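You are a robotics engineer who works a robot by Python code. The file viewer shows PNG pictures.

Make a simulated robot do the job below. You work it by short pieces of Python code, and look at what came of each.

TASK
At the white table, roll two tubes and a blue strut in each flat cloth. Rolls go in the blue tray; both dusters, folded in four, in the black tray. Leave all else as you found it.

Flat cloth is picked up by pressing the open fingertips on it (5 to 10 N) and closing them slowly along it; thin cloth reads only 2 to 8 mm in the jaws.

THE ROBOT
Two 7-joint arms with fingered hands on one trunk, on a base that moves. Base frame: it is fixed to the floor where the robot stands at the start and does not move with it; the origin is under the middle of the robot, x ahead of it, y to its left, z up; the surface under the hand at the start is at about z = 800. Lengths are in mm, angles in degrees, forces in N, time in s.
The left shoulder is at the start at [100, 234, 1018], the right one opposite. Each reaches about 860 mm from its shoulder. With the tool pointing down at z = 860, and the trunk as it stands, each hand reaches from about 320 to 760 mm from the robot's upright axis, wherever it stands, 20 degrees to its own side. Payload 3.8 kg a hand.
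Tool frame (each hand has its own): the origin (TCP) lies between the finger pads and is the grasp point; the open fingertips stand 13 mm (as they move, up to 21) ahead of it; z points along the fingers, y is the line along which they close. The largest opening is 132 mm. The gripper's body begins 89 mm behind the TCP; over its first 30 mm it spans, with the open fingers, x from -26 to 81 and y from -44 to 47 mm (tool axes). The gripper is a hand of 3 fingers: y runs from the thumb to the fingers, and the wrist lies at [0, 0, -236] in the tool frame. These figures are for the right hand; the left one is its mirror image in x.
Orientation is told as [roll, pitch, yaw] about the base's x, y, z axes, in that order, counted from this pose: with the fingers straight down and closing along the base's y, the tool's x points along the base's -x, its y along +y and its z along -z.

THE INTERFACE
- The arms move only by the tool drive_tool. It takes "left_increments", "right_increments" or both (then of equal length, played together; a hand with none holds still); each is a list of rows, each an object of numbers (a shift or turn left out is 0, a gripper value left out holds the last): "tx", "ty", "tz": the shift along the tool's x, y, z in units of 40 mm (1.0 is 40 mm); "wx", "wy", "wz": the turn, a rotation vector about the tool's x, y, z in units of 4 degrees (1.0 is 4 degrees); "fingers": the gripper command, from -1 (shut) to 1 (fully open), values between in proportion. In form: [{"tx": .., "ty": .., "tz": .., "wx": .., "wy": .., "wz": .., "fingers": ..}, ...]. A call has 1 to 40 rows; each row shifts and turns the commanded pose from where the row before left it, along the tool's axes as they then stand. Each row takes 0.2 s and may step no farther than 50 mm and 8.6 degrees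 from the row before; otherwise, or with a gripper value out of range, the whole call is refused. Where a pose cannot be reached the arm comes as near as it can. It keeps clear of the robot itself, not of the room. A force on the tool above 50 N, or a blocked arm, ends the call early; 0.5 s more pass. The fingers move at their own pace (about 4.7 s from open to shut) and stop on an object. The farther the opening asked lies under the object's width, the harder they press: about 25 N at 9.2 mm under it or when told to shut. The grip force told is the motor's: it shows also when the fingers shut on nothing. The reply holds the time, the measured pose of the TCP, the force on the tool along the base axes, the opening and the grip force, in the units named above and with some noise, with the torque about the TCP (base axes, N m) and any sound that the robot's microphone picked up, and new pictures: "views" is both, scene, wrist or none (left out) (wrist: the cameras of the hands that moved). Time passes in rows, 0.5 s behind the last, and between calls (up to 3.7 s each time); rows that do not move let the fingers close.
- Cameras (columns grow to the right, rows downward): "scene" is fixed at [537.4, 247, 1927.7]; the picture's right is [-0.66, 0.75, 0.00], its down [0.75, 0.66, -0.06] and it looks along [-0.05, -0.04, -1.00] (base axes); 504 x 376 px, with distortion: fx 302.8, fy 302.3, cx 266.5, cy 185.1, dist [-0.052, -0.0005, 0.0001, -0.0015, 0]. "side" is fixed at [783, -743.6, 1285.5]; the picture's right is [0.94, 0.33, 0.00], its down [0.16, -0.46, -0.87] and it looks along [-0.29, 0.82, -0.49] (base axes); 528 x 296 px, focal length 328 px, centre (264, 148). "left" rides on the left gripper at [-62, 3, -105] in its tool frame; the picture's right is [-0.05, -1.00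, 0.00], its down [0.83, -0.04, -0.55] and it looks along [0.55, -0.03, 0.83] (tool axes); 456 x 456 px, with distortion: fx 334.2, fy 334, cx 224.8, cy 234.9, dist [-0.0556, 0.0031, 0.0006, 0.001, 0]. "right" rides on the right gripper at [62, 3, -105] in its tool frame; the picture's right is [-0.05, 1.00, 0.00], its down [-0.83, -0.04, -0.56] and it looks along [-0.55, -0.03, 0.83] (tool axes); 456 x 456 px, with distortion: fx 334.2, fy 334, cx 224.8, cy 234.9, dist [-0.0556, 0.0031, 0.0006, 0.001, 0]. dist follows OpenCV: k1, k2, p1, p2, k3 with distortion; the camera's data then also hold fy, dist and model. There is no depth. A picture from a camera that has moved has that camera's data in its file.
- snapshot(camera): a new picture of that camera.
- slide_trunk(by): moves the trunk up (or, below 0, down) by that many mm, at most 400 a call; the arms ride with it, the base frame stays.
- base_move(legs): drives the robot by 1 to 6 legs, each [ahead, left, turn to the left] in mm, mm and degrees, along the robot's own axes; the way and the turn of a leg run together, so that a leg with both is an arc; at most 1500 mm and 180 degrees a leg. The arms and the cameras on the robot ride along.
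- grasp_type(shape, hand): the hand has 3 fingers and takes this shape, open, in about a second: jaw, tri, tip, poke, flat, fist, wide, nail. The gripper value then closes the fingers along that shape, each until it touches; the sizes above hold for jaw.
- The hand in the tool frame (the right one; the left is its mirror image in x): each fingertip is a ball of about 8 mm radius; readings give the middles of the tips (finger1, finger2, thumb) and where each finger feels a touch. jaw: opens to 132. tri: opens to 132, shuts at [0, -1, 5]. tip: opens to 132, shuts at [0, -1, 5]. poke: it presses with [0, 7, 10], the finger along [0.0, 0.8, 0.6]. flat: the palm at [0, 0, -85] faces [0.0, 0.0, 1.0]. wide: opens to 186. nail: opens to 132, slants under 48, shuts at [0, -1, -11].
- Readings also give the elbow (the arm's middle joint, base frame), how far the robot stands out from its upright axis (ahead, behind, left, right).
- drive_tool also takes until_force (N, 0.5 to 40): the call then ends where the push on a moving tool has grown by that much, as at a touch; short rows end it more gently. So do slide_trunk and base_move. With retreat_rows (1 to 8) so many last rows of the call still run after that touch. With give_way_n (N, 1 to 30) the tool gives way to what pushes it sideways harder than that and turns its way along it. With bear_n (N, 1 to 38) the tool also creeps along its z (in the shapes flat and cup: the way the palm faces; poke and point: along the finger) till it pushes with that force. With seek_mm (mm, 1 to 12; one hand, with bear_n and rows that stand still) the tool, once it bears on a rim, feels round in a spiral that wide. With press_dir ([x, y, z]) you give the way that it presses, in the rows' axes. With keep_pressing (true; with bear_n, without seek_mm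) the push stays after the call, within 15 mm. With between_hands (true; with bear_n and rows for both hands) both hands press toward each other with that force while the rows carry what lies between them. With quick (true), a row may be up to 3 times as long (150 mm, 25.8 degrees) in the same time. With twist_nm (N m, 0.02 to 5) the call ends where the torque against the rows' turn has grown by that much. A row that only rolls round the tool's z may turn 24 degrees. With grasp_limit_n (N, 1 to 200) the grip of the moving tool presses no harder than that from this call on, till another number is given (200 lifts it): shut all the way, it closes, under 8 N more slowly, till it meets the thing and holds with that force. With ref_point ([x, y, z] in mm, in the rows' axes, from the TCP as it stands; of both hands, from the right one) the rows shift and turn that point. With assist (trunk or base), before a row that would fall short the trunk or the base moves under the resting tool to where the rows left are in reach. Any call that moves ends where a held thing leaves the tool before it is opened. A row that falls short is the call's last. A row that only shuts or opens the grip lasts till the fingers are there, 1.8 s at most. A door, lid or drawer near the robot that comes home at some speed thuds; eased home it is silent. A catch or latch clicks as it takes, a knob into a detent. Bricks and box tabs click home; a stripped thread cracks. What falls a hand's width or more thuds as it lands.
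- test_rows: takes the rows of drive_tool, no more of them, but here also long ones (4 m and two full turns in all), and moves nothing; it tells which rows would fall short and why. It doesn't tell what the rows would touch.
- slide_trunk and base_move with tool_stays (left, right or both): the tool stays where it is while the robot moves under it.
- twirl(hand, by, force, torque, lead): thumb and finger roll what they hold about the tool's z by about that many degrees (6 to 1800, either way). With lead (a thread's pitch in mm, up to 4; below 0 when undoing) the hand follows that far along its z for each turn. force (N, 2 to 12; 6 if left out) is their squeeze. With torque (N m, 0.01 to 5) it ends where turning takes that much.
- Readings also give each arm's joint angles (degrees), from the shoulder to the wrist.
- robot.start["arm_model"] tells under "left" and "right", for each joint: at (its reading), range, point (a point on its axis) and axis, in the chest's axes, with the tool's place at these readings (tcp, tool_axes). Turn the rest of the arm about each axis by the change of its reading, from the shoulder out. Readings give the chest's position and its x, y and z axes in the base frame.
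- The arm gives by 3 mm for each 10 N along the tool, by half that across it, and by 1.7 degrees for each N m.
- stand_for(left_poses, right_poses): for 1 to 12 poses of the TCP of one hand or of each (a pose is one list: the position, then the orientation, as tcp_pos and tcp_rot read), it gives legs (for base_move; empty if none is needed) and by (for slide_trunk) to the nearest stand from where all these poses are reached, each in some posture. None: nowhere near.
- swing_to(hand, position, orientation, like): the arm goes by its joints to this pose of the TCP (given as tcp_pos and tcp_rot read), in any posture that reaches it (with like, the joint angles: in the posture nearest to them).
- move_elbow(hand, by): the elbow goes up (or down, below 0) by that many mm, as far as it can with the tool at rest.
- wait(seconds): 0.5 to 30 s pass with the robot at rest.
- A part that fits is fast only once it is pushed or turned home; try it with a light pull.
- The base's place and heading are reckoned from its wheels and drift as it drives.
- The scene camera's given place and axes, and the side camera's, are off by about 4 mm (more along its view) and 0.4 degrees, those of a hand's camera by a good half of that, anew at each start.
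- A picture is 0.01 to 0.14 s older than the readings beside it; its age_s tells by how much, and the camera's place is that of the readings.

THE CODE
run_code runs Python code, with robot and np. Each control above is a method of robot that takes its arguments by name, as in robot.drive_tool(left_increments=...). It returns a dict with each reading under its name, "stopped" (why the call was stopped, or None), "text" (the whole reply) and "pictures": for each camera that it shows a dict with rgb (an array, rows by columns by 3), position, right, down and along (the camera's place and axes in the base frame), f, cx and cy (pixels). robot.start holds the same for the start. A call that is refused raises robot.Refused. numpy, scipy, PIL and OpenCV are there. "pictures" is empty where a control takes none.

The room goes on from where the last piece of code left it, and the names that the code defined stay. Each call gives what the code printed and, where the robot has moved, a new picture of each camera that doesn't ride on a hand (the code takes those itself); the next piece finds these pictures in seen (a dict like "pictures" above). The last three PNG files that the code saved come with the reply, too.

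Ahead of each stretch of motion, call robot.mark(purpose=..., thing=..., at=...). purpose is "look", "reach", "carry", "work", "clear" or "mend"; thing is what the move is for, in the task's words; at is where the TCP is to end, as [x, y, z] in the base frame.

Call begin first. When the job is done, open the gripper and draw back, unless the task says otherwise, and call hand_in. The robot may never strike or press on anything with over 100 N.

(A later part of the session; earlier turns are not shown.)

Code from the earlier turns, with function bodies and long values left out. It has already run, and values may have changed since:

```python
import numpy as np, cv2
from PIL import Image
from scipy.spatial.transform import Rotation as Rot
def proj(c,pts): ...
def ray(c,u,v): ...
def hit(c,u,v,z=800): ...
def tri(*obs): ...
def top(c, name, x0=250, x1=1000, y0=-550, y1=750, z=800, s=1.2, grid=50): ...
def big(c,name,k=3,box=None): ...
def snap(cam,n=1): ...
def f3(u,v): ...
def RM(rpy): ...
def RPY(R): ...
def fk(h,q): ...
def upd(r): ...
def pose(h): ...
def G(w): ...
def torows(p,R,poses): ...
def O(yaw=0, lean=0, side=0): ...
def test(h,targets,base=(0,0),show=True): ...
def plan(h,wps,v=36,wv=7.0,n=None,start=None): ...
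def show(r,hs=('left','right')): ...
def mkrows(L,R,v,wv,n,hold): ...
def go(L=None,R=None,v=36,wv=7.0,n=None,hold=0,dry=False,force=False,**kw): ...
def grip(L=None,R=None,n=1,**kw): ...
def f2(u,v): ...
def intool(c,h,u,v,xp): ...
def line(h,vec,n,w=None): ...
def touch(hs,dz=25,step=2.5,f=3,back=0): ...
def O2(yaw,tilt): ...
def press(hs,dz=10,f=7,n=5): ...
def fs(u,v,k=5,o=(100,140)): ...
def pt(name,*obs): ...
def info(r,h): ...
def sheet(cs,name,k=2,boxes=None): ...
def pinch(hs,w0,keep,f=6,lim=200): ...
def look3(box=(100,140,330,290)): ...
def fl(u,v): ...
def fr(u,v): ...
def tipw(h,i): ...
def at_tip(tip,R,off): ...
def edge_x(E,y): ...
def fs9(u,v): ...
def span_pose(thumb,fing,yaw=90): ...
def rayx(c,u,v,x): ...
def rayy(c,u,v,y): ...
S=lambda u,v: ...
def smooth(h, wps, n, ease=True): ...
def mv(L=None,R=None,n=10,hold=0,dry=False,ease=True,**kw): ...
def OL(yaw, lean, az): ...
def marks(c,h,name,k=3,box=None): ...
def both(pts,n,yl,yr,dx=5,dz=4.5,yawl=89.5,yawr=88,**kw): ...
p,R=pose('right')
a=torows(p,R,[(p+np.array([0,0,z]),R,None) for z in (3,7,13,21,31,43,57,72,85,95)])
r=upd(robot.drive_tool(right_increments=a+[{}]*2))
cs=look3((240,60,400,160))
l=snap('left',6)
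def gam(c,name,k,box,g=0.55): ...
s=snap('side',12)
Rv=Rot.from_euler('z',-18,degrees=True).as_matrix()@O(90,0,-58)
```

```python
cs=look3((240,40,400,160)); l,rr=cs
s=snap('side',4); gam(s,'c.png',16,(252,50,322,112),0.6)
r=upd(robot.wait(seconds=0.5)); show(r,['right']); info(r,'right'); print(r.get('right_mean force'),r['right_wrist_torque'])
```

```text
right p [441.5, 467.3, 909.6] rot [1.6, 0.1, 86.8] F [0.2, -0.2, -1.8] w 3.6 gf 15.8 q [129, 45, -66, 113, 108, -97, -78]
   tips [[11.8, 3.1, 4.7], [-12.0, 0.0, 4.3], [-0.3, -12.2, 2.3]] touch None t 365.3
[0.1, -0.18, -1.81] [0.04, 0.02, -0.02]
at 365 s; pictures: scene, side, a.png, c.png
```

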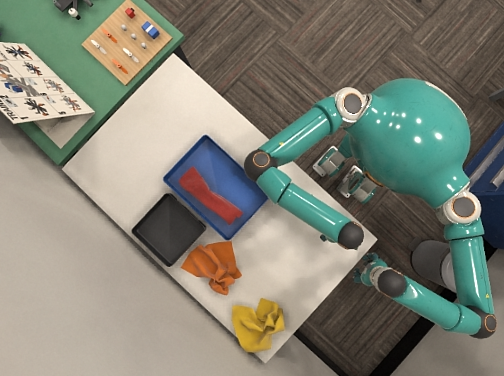

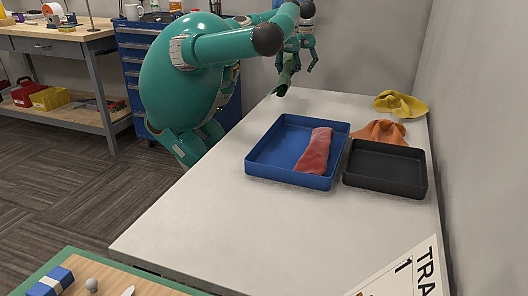

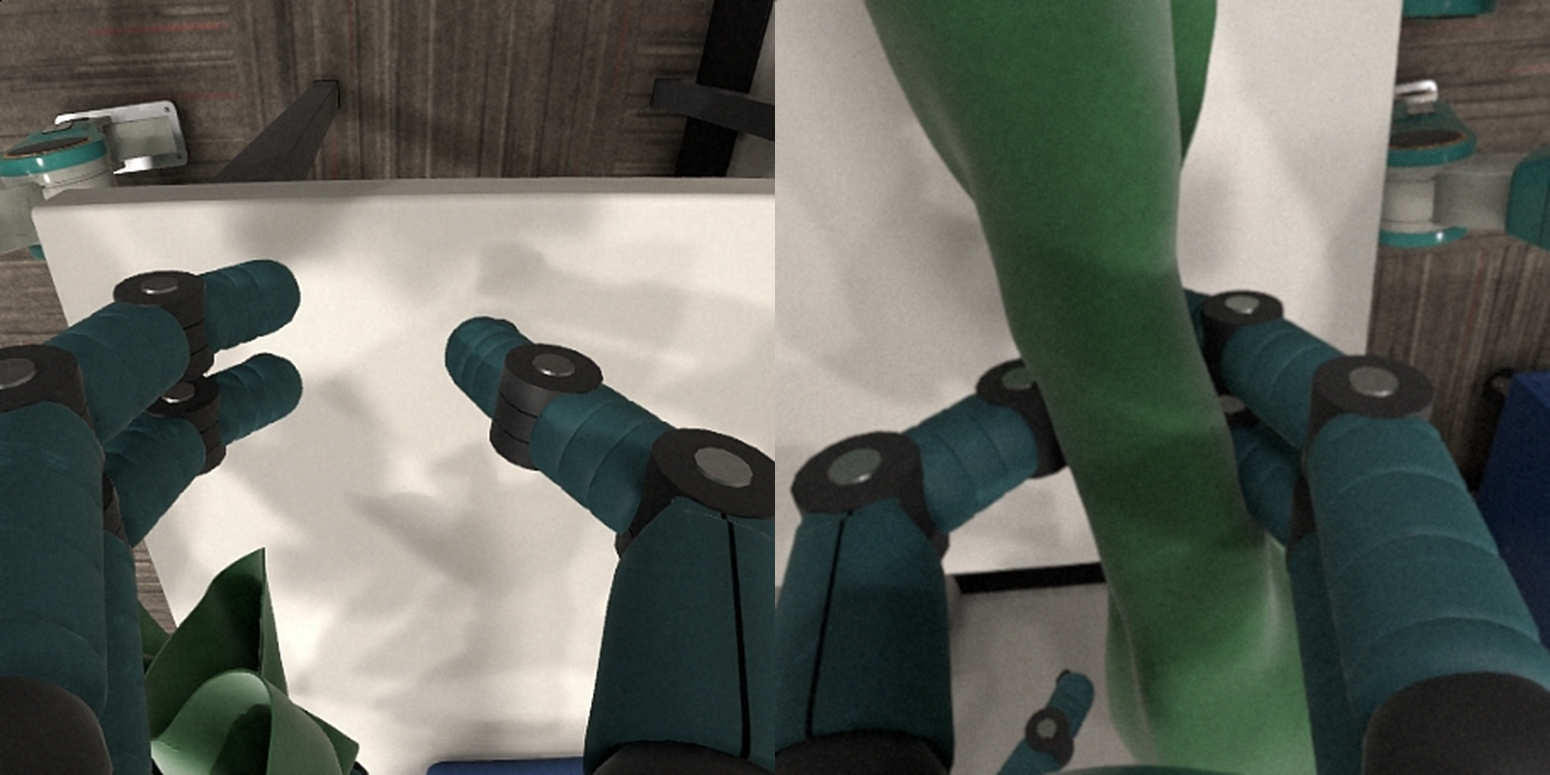

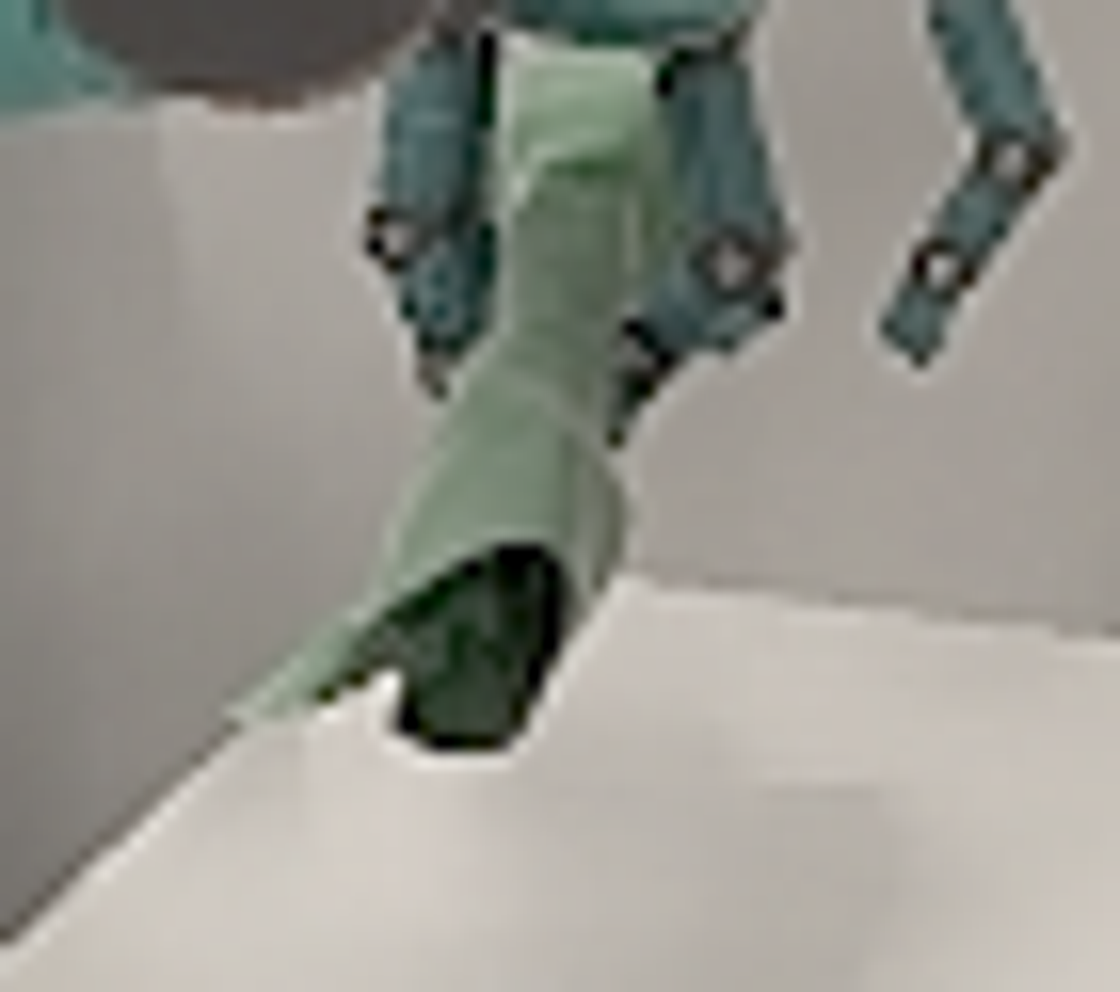

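```python
robot.mark(purpose="mend",thing="green roll: set it back on the table to re-wrap it",at=[570,467,828])
mv(R=[([490,467,890],O(80,0,-8)),([525,467,862],O(78,-3,-8)),([565,467,838],O(78,-8,-3))],n=11)
r=touch(['right'],dz=20,step=2.5,f=2.5); info(r,'right')
cs=look3((240,40,400,160)); l,rr=cs
s=snap('side',4); gam(s,'c.png',14,(262,60,342,125),0.7)
```

```text
right p [565.5, 467.9, 838.2] rot [7.3, 4.5, 78.2] F [-0.2, -0.9, -2.3] w 3.6 gf 15.9 q [123, 38, -74, 82, 102, -99, -95]
  > right joints allow a turn about the tool's z of: [300.0, -70.0]
right p [565.4, 468.0, 818.0] rot [7.2, 4.5, 78.2] F [-0.3, -0.5, -1.5] w 3.6 gf 16.0 q [121, 37, -74, 82, 100, -97, -95]
  > right joints allow a turn about the tool's z of: [300.0, -70.0]
   tips [[11.8, 3.1, 4.7], [-12.0, 0.0, 4.3], [-0.3, -12.2, 2.3]] touch None t 370.6
at 373 s; pictures: scene, side, a.png, c.png
```

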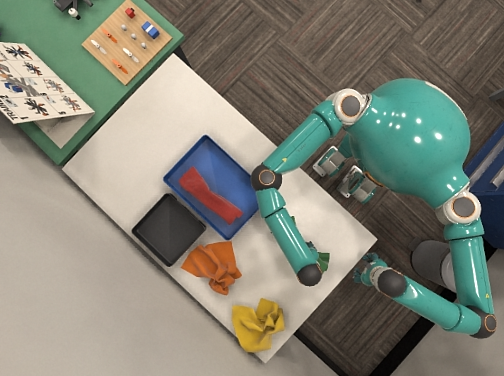

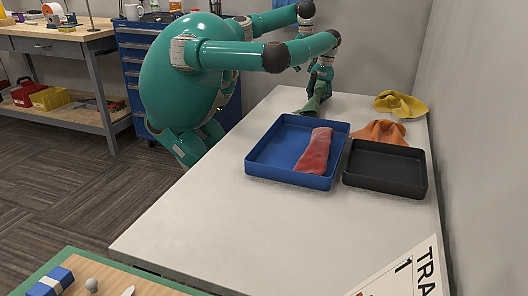

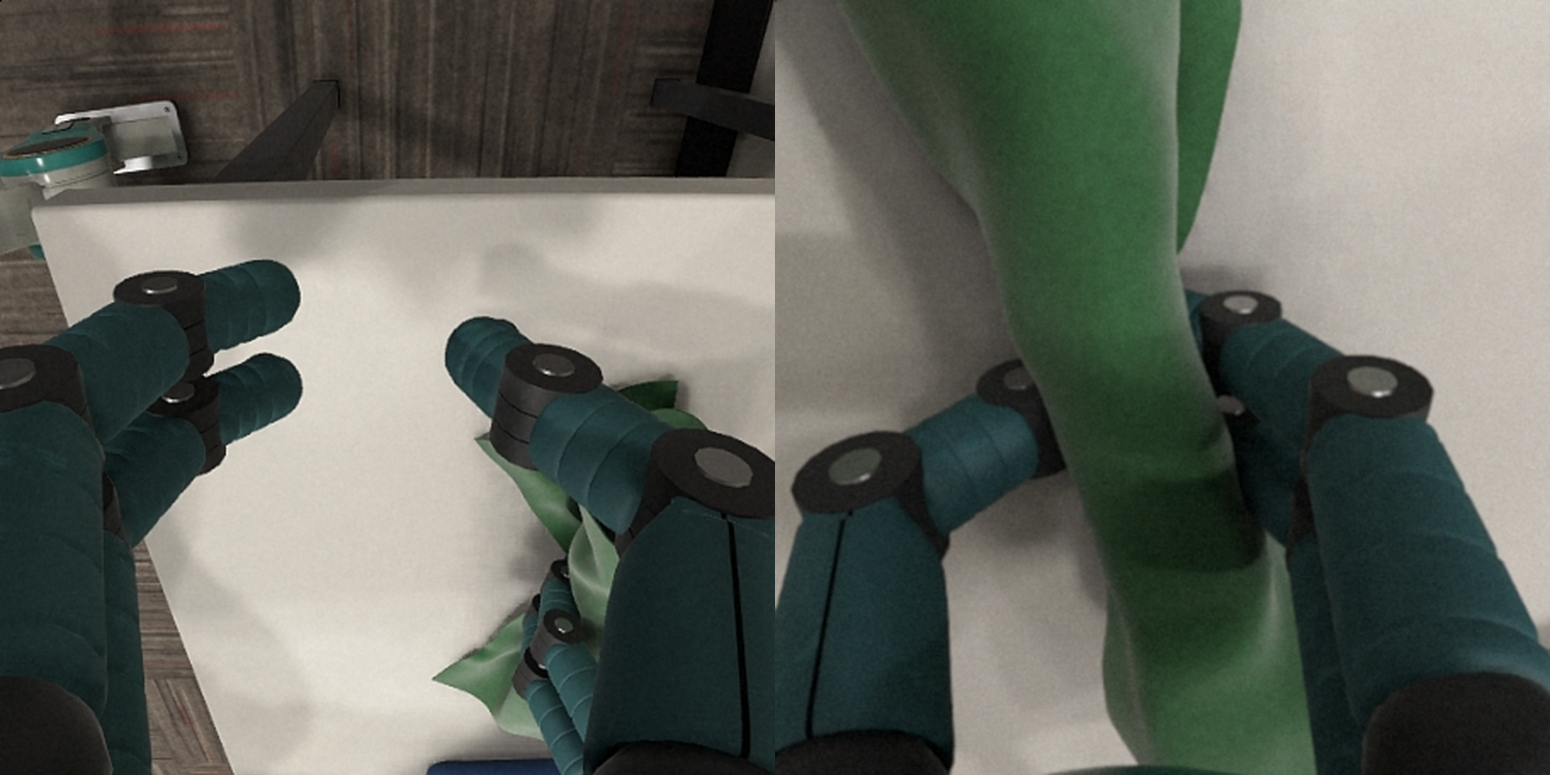

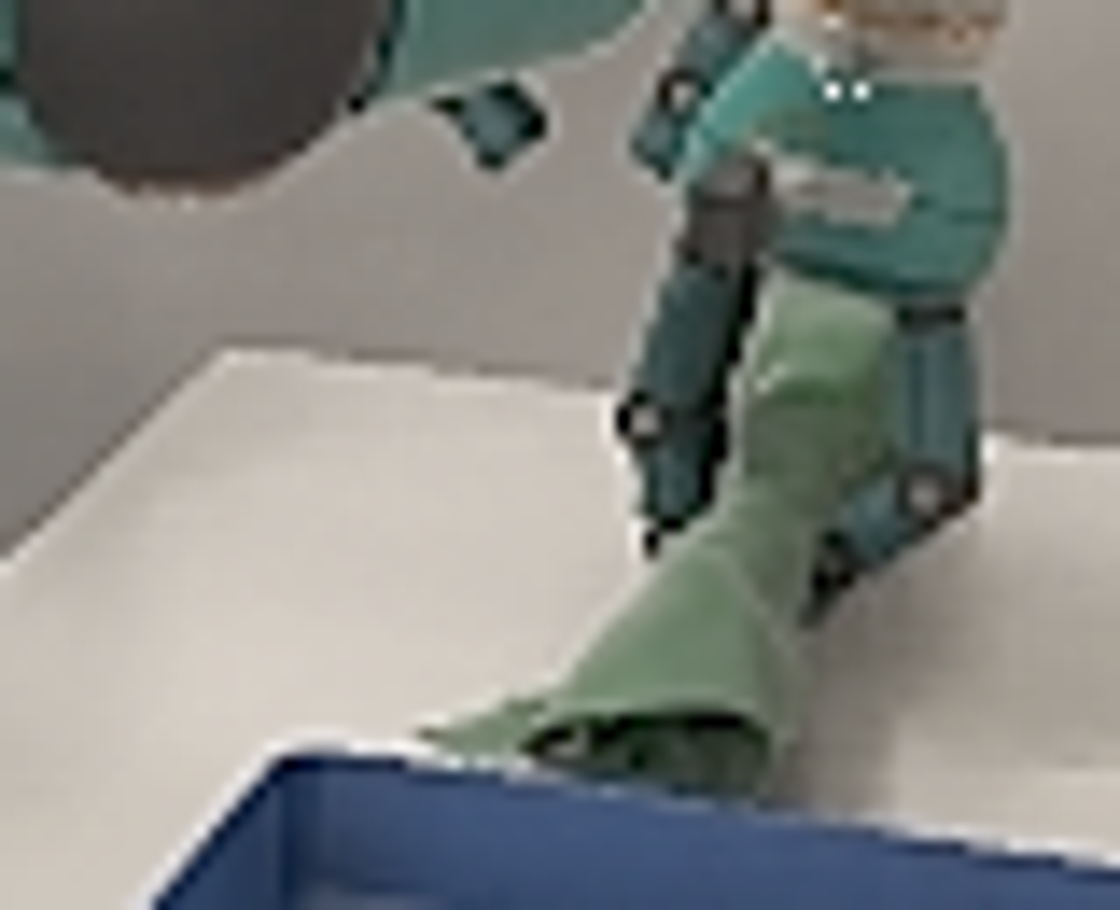

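```python
p,R=pose('right')
ws=[10,16,22,28,34,40,46,52,58,64,70,76,80]
poses=[(p+np.array([0,0,min(i,6)*0.5]),R,w) for i,w in enumerate(ws)]
r=upd(robot.drive_tool(right_increments=torows(p,R,poses))); show(r,['right']); info(r,'right')
cs=look3((240,40,400,160)); l,rr=cs
s=snap('side',4); gam(s,'c.png',14,(262,60,342,125),0.7)
```

```text
right p [564.7, 468.0, 822.8] rot [6.8, 4.4, 78.2] F [-1.8, 0.0, 4.2] w 79.8 gf 0.0 q [121, 38, -74, 83, 100, -97, -95]
  > right joints allow a turn about the tool's z of: [300.0, -70.0]
   tips [[11.3, 48.2, 5.2], [-10.9, 46.9, 5.1], [0.2, -52.7, 4.4]] touch [None, None, [-5.2, -57.8, 13.3]] t 382.6
at 383 s; pictures: scene, side, a.png, c.png
```

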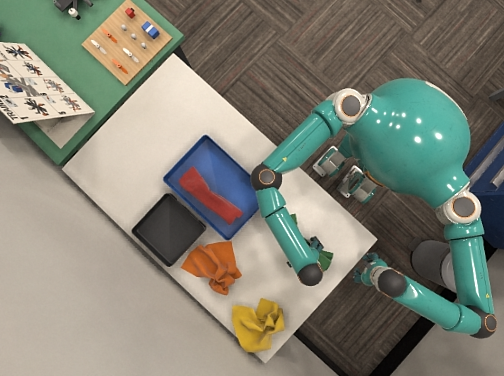

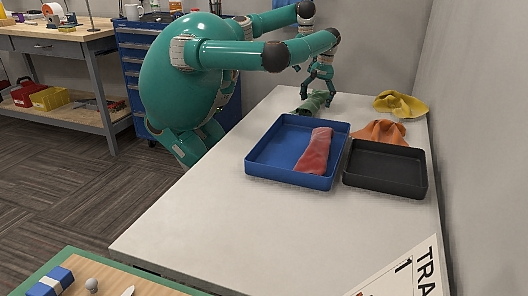

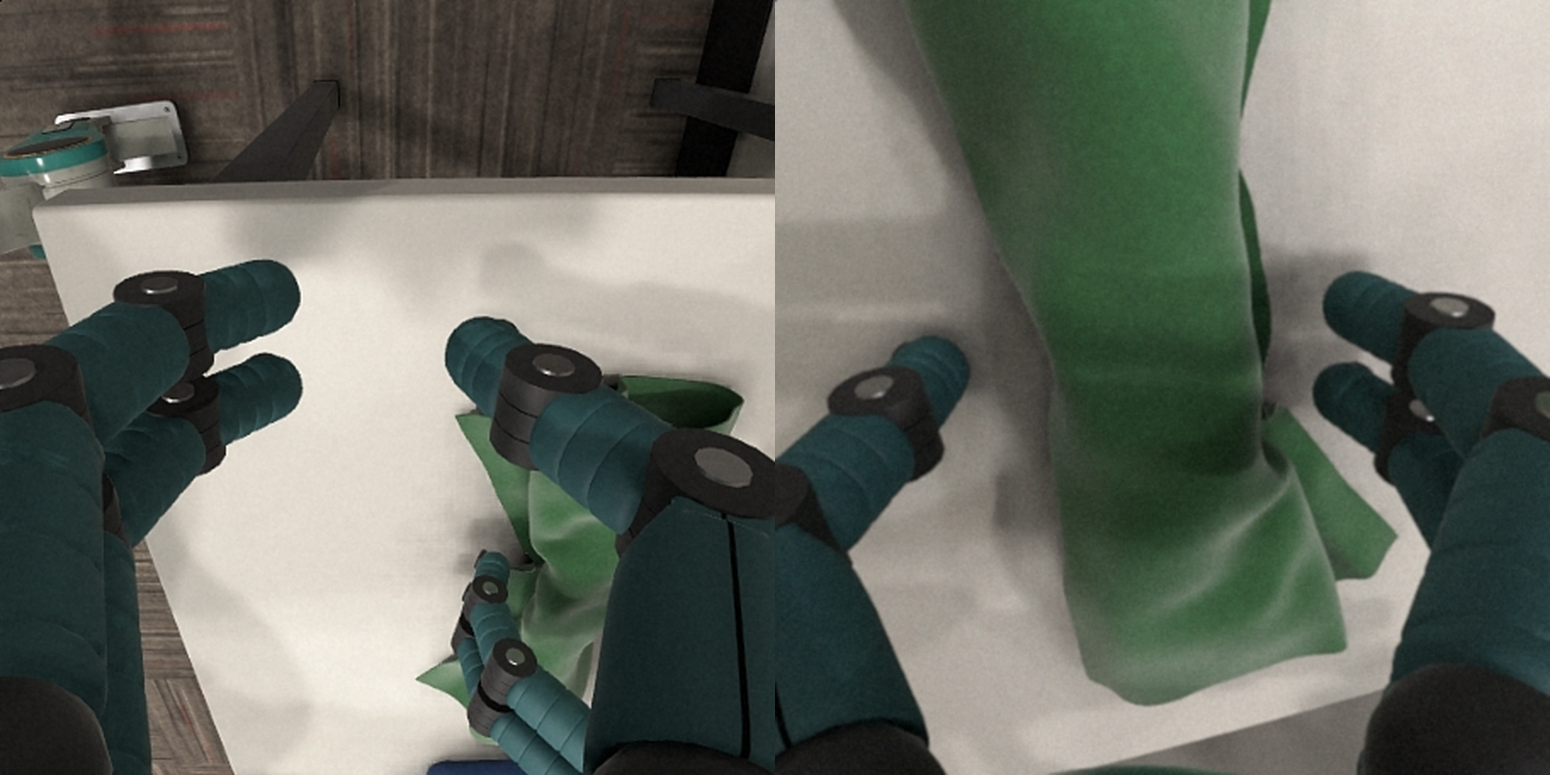

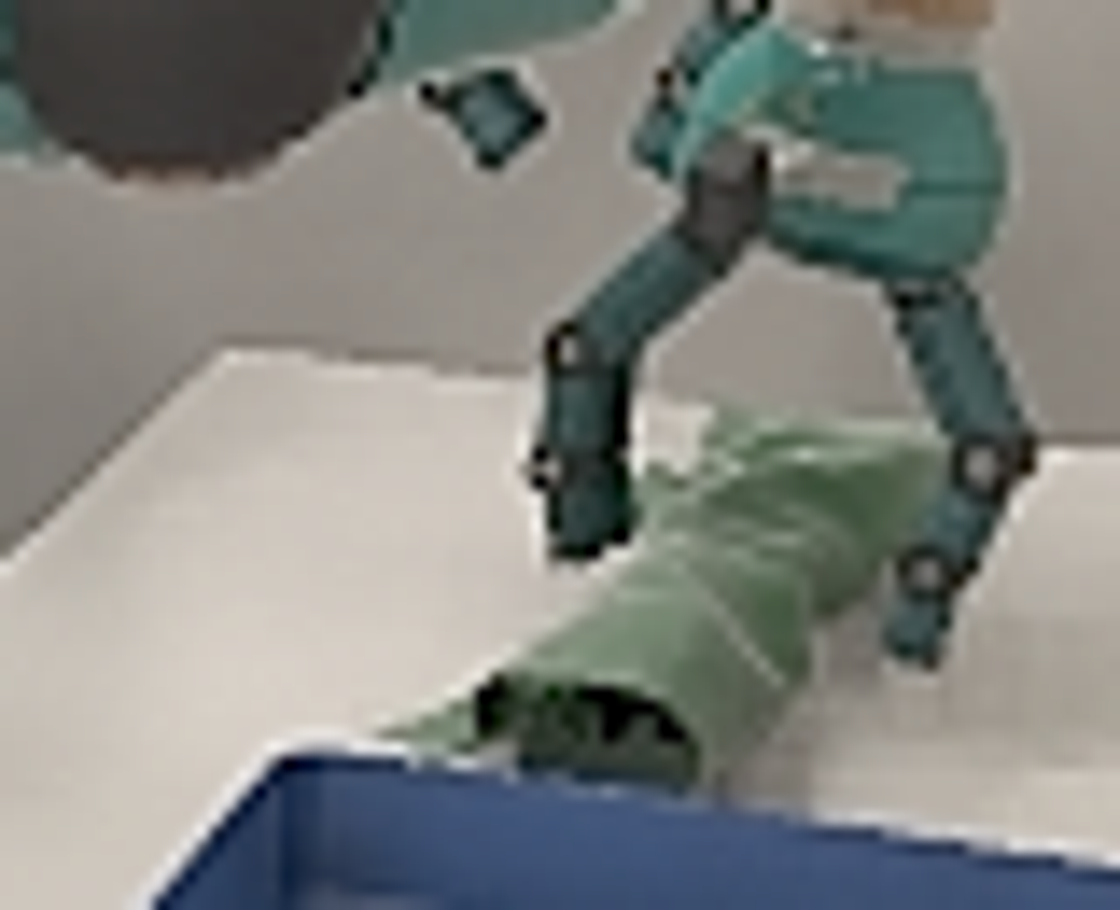

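```python
robot.mark(purpose="mend",thing="green roll: see how the layers lie",at=[535,315,868])
mv(L=[([500,645,880],O(88,0,-6),31),([545,640,866],O(90,0,-15),31)],
   R=[([563,466,860],O(80,-5,0),31),([550,400,880],O(85,0,5),31),([540,300,872],O(88,0,15),31)],n=12)
l=snap('left',2); rr=snap('right',2)
gam(l,'a.png',3,(60,130,400,456),0.7); gam(rr,'b.png',3,(60,130,400,456),0.7)
sc=snap('scene',4); top(sc,'c.png',420,700,280,660,z=812,s=3,grid=20)
```

```text
left p [545.3, 640.2, 866.1] rot [0.0, 14.6, 90.1] F [-0.2, 0.2, 0.0] w 30.7 gf 0.0 q [109, 78, -61, 111, -74, 84, 60]
right p [540.4, 300.3, 870.3] rot [0.9, -15.0, 87.7] F [-0.1, -0.2, -0.2] w 32.3 gf 0.1 q [108, 79, -60, 113, 107, -84, -117]
  > left joints allow a turn about the tool's z of: [230.0, -110.0]
  > right joints allow a turn about the tool's z of: [290.0, -50.0]
at 385 s; pictures: scene, side, a.png, b.png, c.png
```

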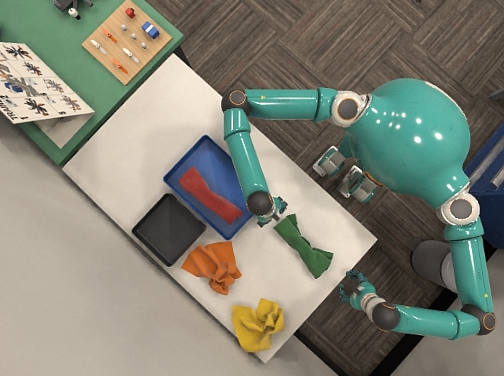

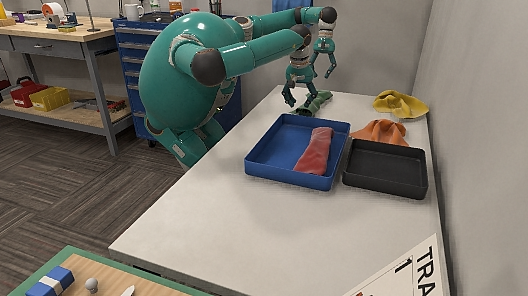

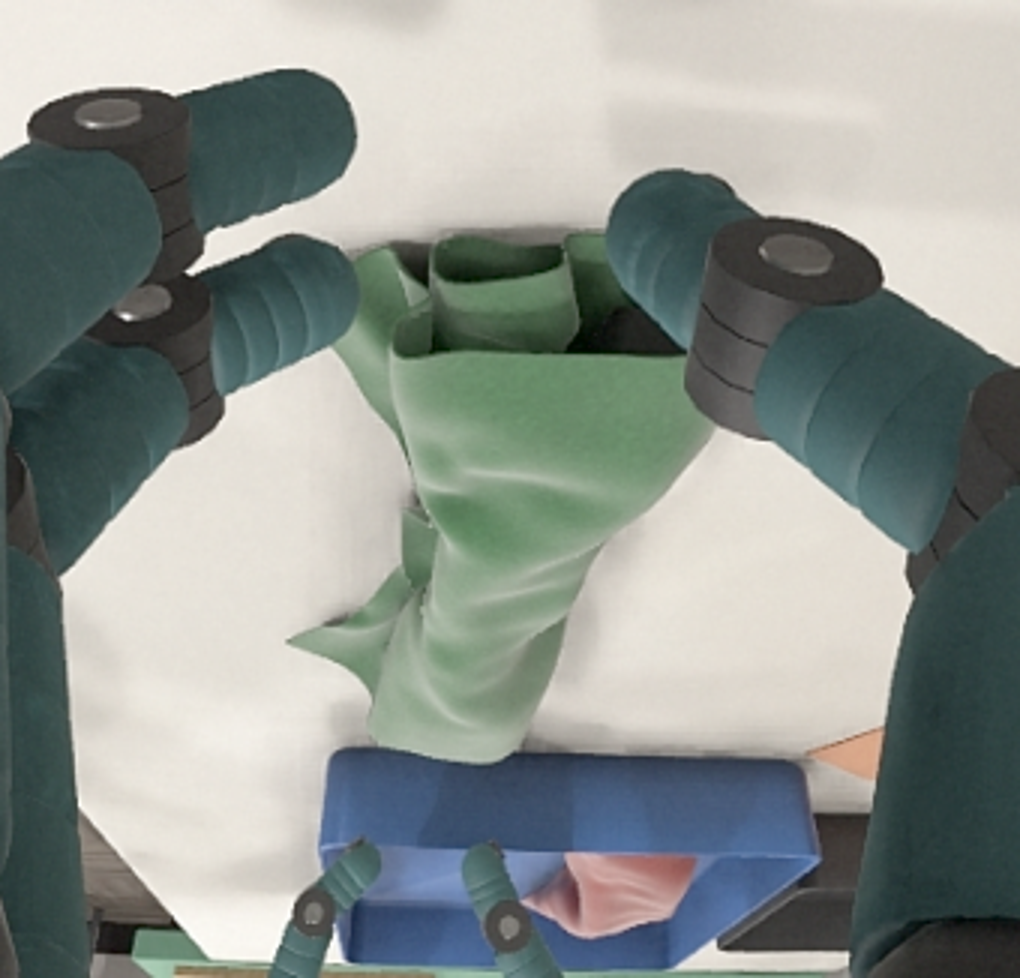

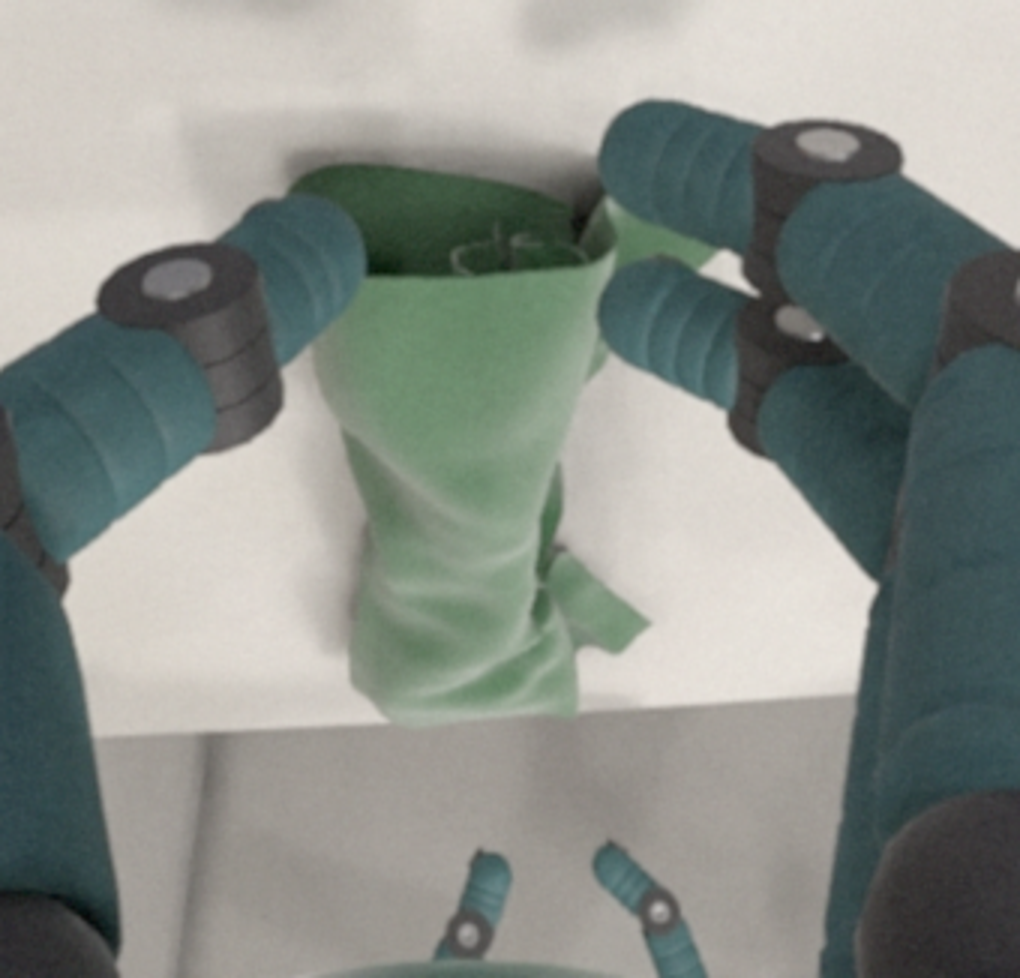

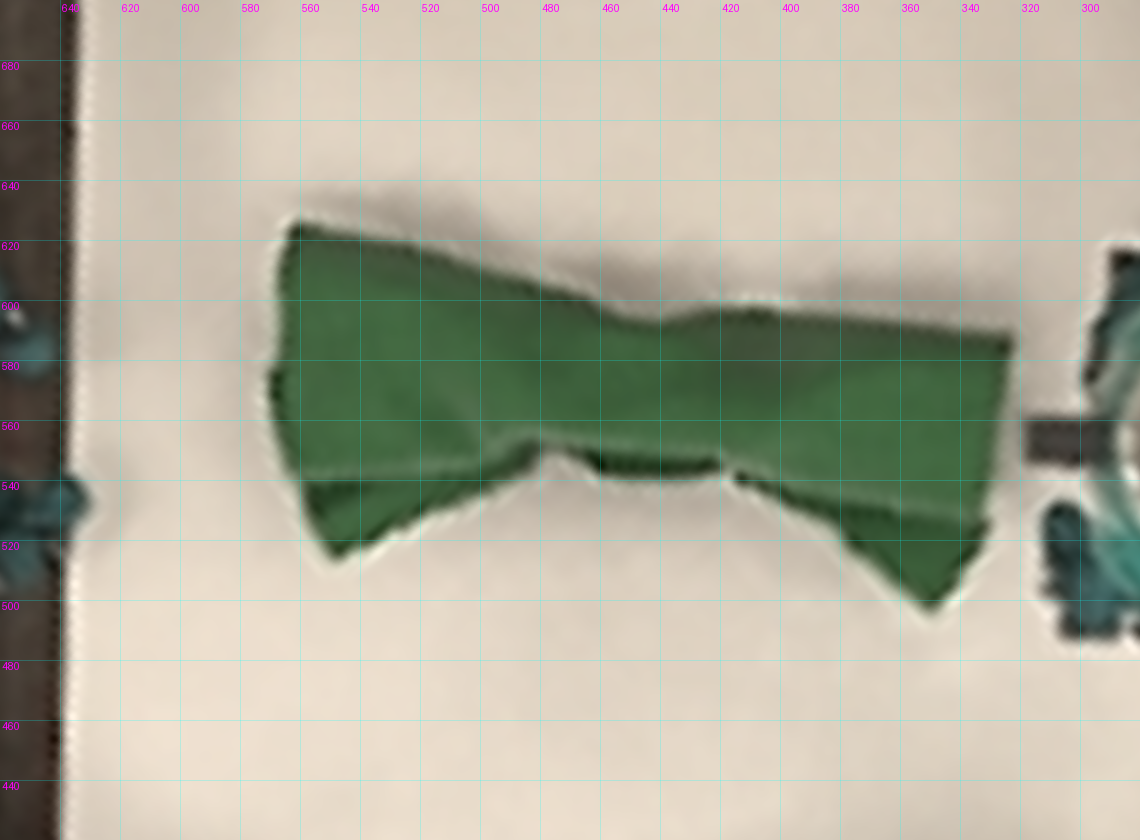

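```python
robot.mark(purpose="mend",thing="green cloth: take the outer corners to open the wrap",at=[510,375,818])
mv(L=[([520,590,862],O(72,0,-6),26),([503,556,842],O(58,0,0),26)],
   R=[([520,335,866],O(106,0,6),26),([505,372,848],O(122,0,0),26)],n=8)
cs=look3((240,40,400,160)); l,rr=cs
top(l,'b.png',470,610,470,620,z=799,s=6,grid=10); top(rr,'c.png',470,610,310,460,z=804,s=6,grid=10)
```

```text
left p [502.4, 555.7, 842.2] rot [-0.1, 0.2, 57.8] F [-0.4, 0.0, 0.5] w 27.1 gf 0.0 q [117, 58, -68, 115, -82, 94, 52]
right p [504.9, 371.6, 847.9] rot [0.2, -0.1, 121.9] F [-0.2, -0.4, -0.4] w 26.5 gf 0.0 q [117, 60, -67, 116, 99, -95, -129]
  > left joints allow a turn about the tool's z of: [220.0, -120.0]
  > right joints allow a turn about the tool's z of: [300.0, -40.0]
at 387 s; pictures: scene, side, a.png, b.png, c.png
```

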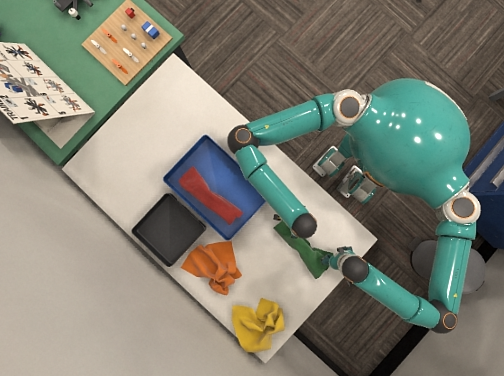

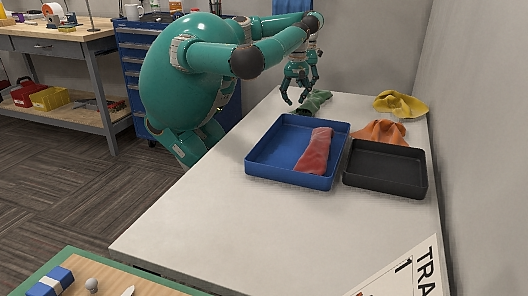

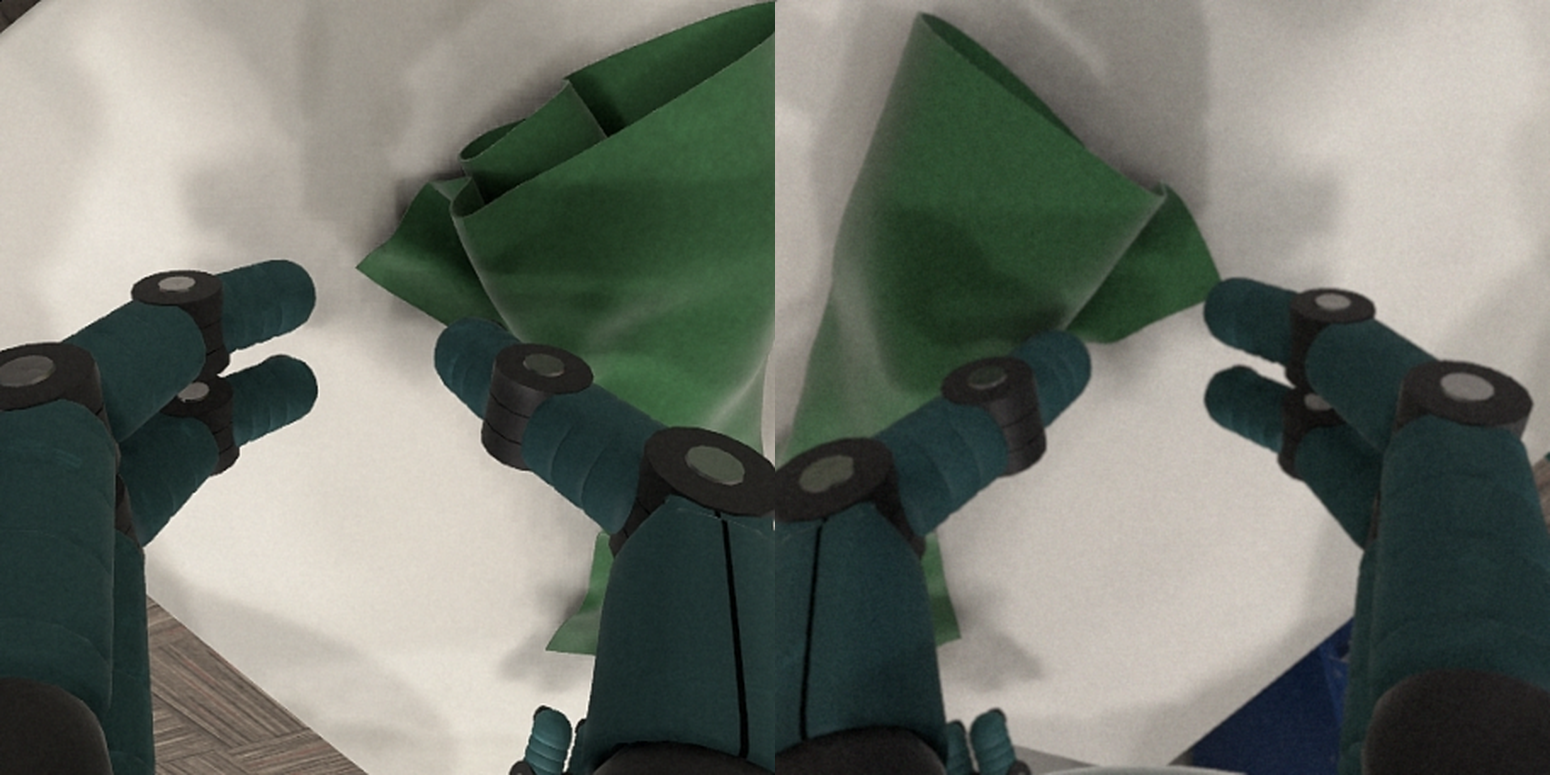

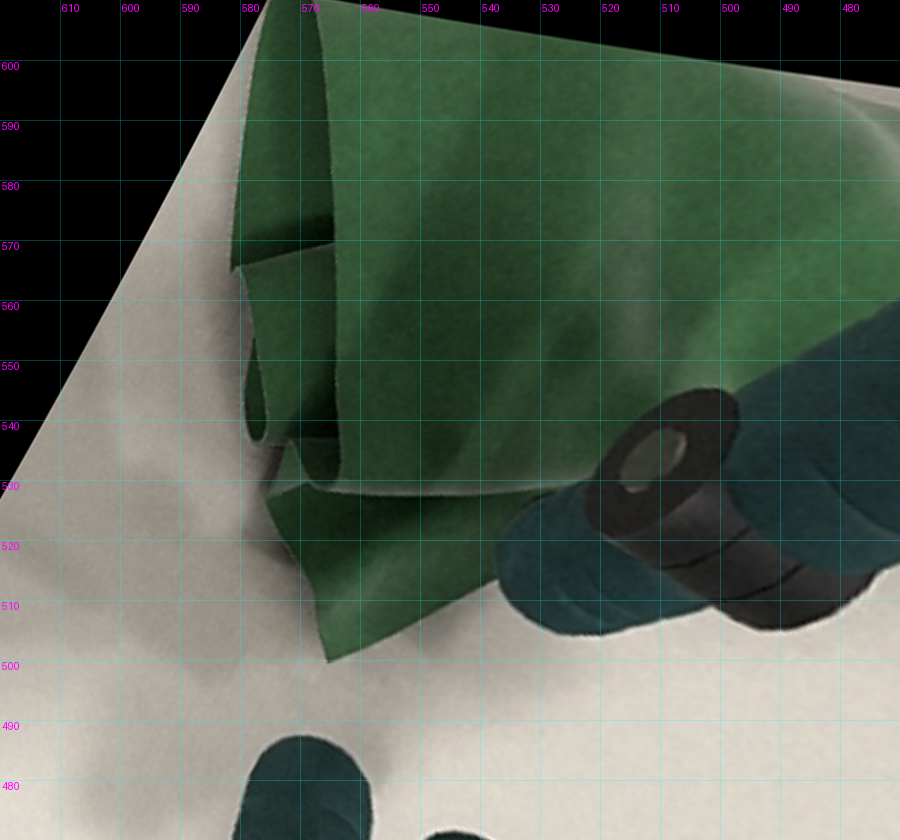

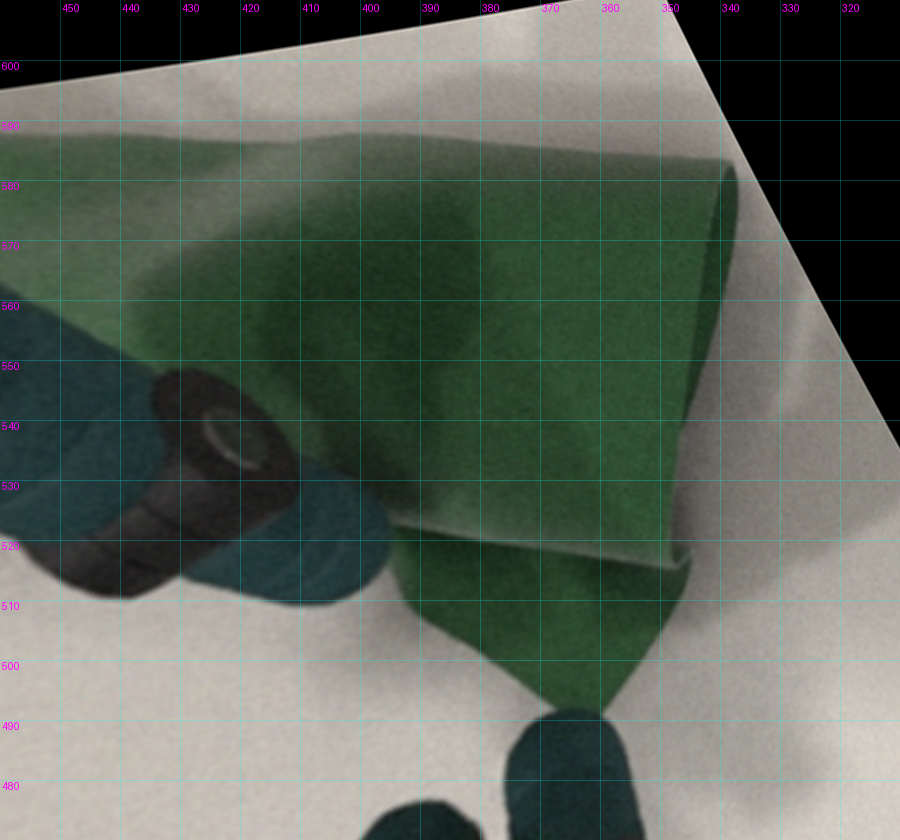

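```python
def ydir(yaw): return np.array([-np.sin(np.radians(yaw)),np.cos(np.radians(yaw))])
fL=np.array([512.5,566.5]); yl=18; wl=27; cL=fL-ydir(yl)*(wl/2+8)
fR=np.array([500,358.5]); yr=147; wr=21; cR=fR-ydir(yr)*(wr/2+8)
print(cL,cR)
mv(L=[([cL[0]-8,cL[1]+3,836],O(30),wl),([cL[0]-3,cL[1]+1,824],O(yl),wl),([*cL,815],O(yl),wl)],
   R=[([cR[0]-6,cR[1]-1,842],O(140),wr),([cR[0]-3,cR[1]-1,830],O(yr),wr),([*cR,821],O(yr),wr)],n=8)
r=press(['left','right'],dz=3,f=6,n=4); info(r,'left'); info(r,'right')
cs=look3((240,40,400,160)); l,rr=cs
```

```text
[519.14386538 546.0522849 ] [510.07582215 374.01540551]
left p [519.8, 546.1, 815.0] rot [-0.1, 0.0, 18.2] F [0.0, 0.0, 0.3] w 27.5 gf 0.0 q [114, 55, -69, 111, -86, 93, 10]
right p [510.7, 374.2, 821.1] rot [-0.1, 0.1, 147.1] F [-0.1, -0.2, -0.3] w 20.4 gf 0.1 q [113, 59, -67, 116, 94, -94, -154]
  > left joints allow a turn about the tool's z of: [180.0, -160.0]
  > right joints allow a turn about the tool's z of: [330.0, -10.0]
left p [519.2, 546.4, 811.5] rot [-0.1, -0.1, 18.2] F [0.0, 0.6, 4.7] w 26.0 gf 0.1 q [114, 55, -69, 112, -87, 93, 10]
right p [510.5, 374.5, 817.0] rot [-0.3, 0.3, 147.1] F [-0.6, -0.7, 5.7] w 21.0 gf 0.2 q [112, 59, -67, 116, 94, -94, -154]
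  > left joints allow a turn about the tool's z of: [180.0, -160.0]
  > right joints allow a turn about the tool's z of: [320.0, -10.0]
None
None
   tips [[-13.3, 22.0, 6.0], [12.2, 21.4, 4.8], [-0.9, -22.8, 4.3]] touch None t 391.1
   tips [[12.2, 18.1, 4.9], [-11.7, 17.6, 4.5], [-0.2, -18.8, 3.9]] touch None t 391.1
at 391 s; pictures: scene, side, a.png, c.png
```

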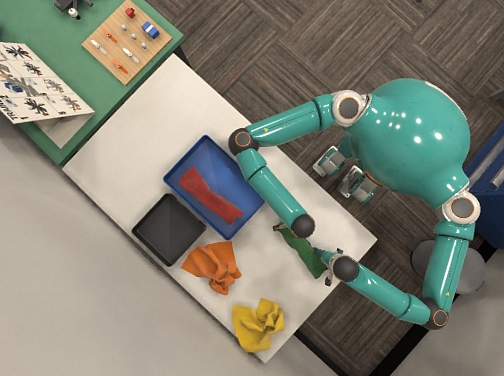

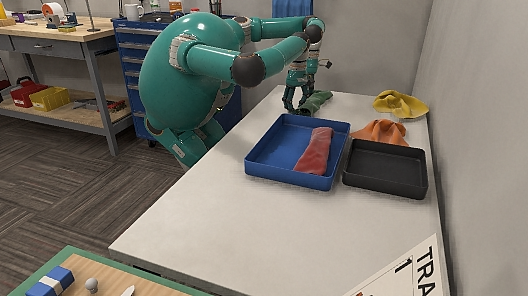

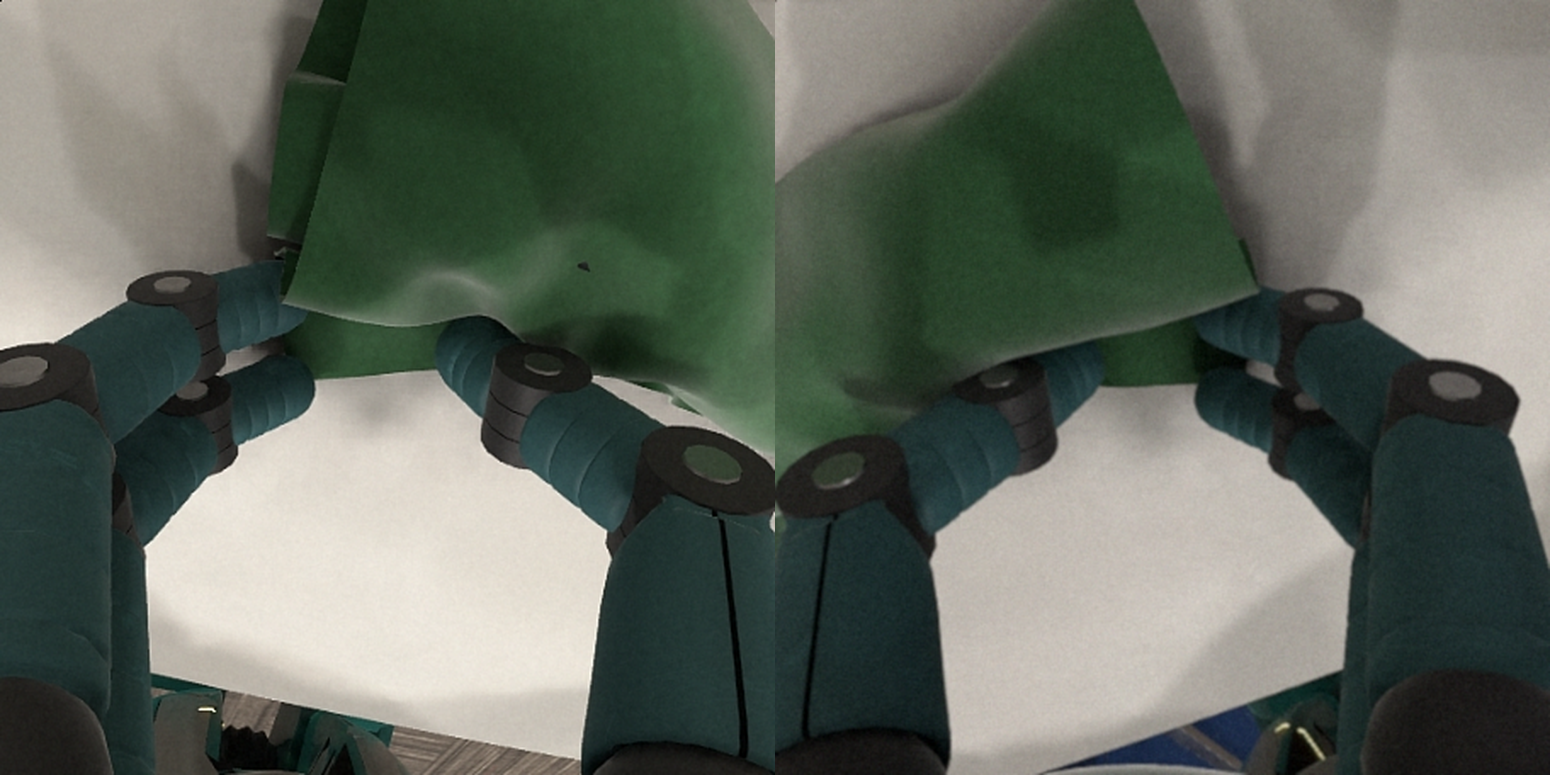

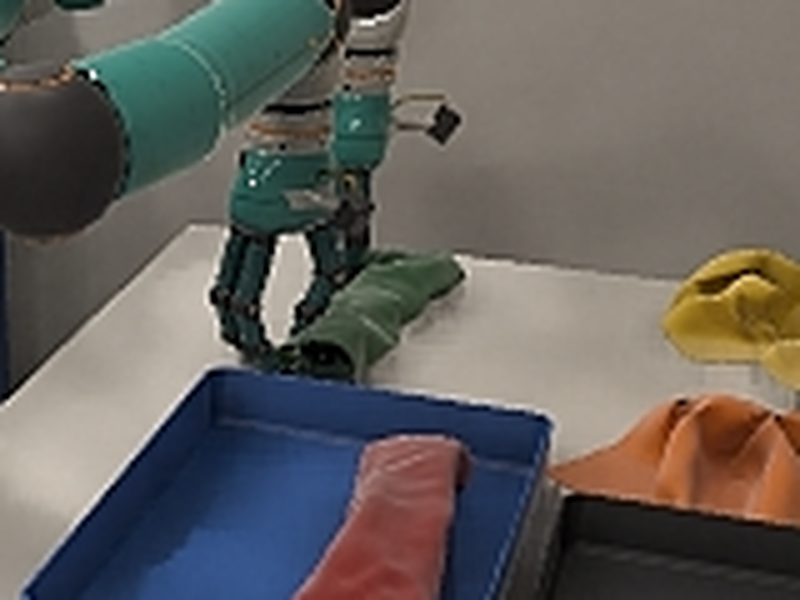

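```python
def pinch2(d,f=6,lim=200):
    # d: {hand:(w0,keep)}
    N=max(max(int(round(w/5.6)),1) for w,k in d.values()); a={}
    for h,(w,k) in d.items():
        n=max(int(round(w/5.6)),1)
        a[h+'_increments']=[{'fingers':-1,'ty':k*0.9*w/2/n/40}]*n+[{'fingers':-1}]*(N-n)+[{}]*3
    r=upd(robot.drive_tool(**a,bear_n=f,grasp_limit_n=lim)); show(r,list(d))
    for h in d: info(r,h)
    return r
r=pinch2({'left':(27,-0.6),'right':(21,-0.6)})
cs=look3((240,40,400,160)); l,rr=cs
```

```text
left p [521.4, 539.1, 811.1] rot [-0.2, -0.1, 18.3] F [-0.2, 0.3, 4.4] w 0.0 gf 24.9 q [114, 54, -69, 110, -87, 93, 11]
right p [513.1, 378.9, 817.3] rot [-0.4, 0.2, 147.1] F [0.2, 0.3, 3.9] w 0.0 gf 25.5 q [113, 58, -67, 115, 94, -94, -154]
  > left joints allow a turn about the tool's z of: [180.0, -160.0]
  > right joints allow a turn about the tool's z of: [330.0, -10.0]
   tips [[-11.7, 4.8, 4.8], [11.8, 2.3, 5.6], [0.1, -4.7, 4.6]] touch None t 393.2
   tips [[11.7, 3.9, 5.3], [-12.2, 2.2, 5.7], [-0.3, -4.4, 4.4]] touch None t 393.2
at 395 s; pictures: scene, side, a.png, c.png
```

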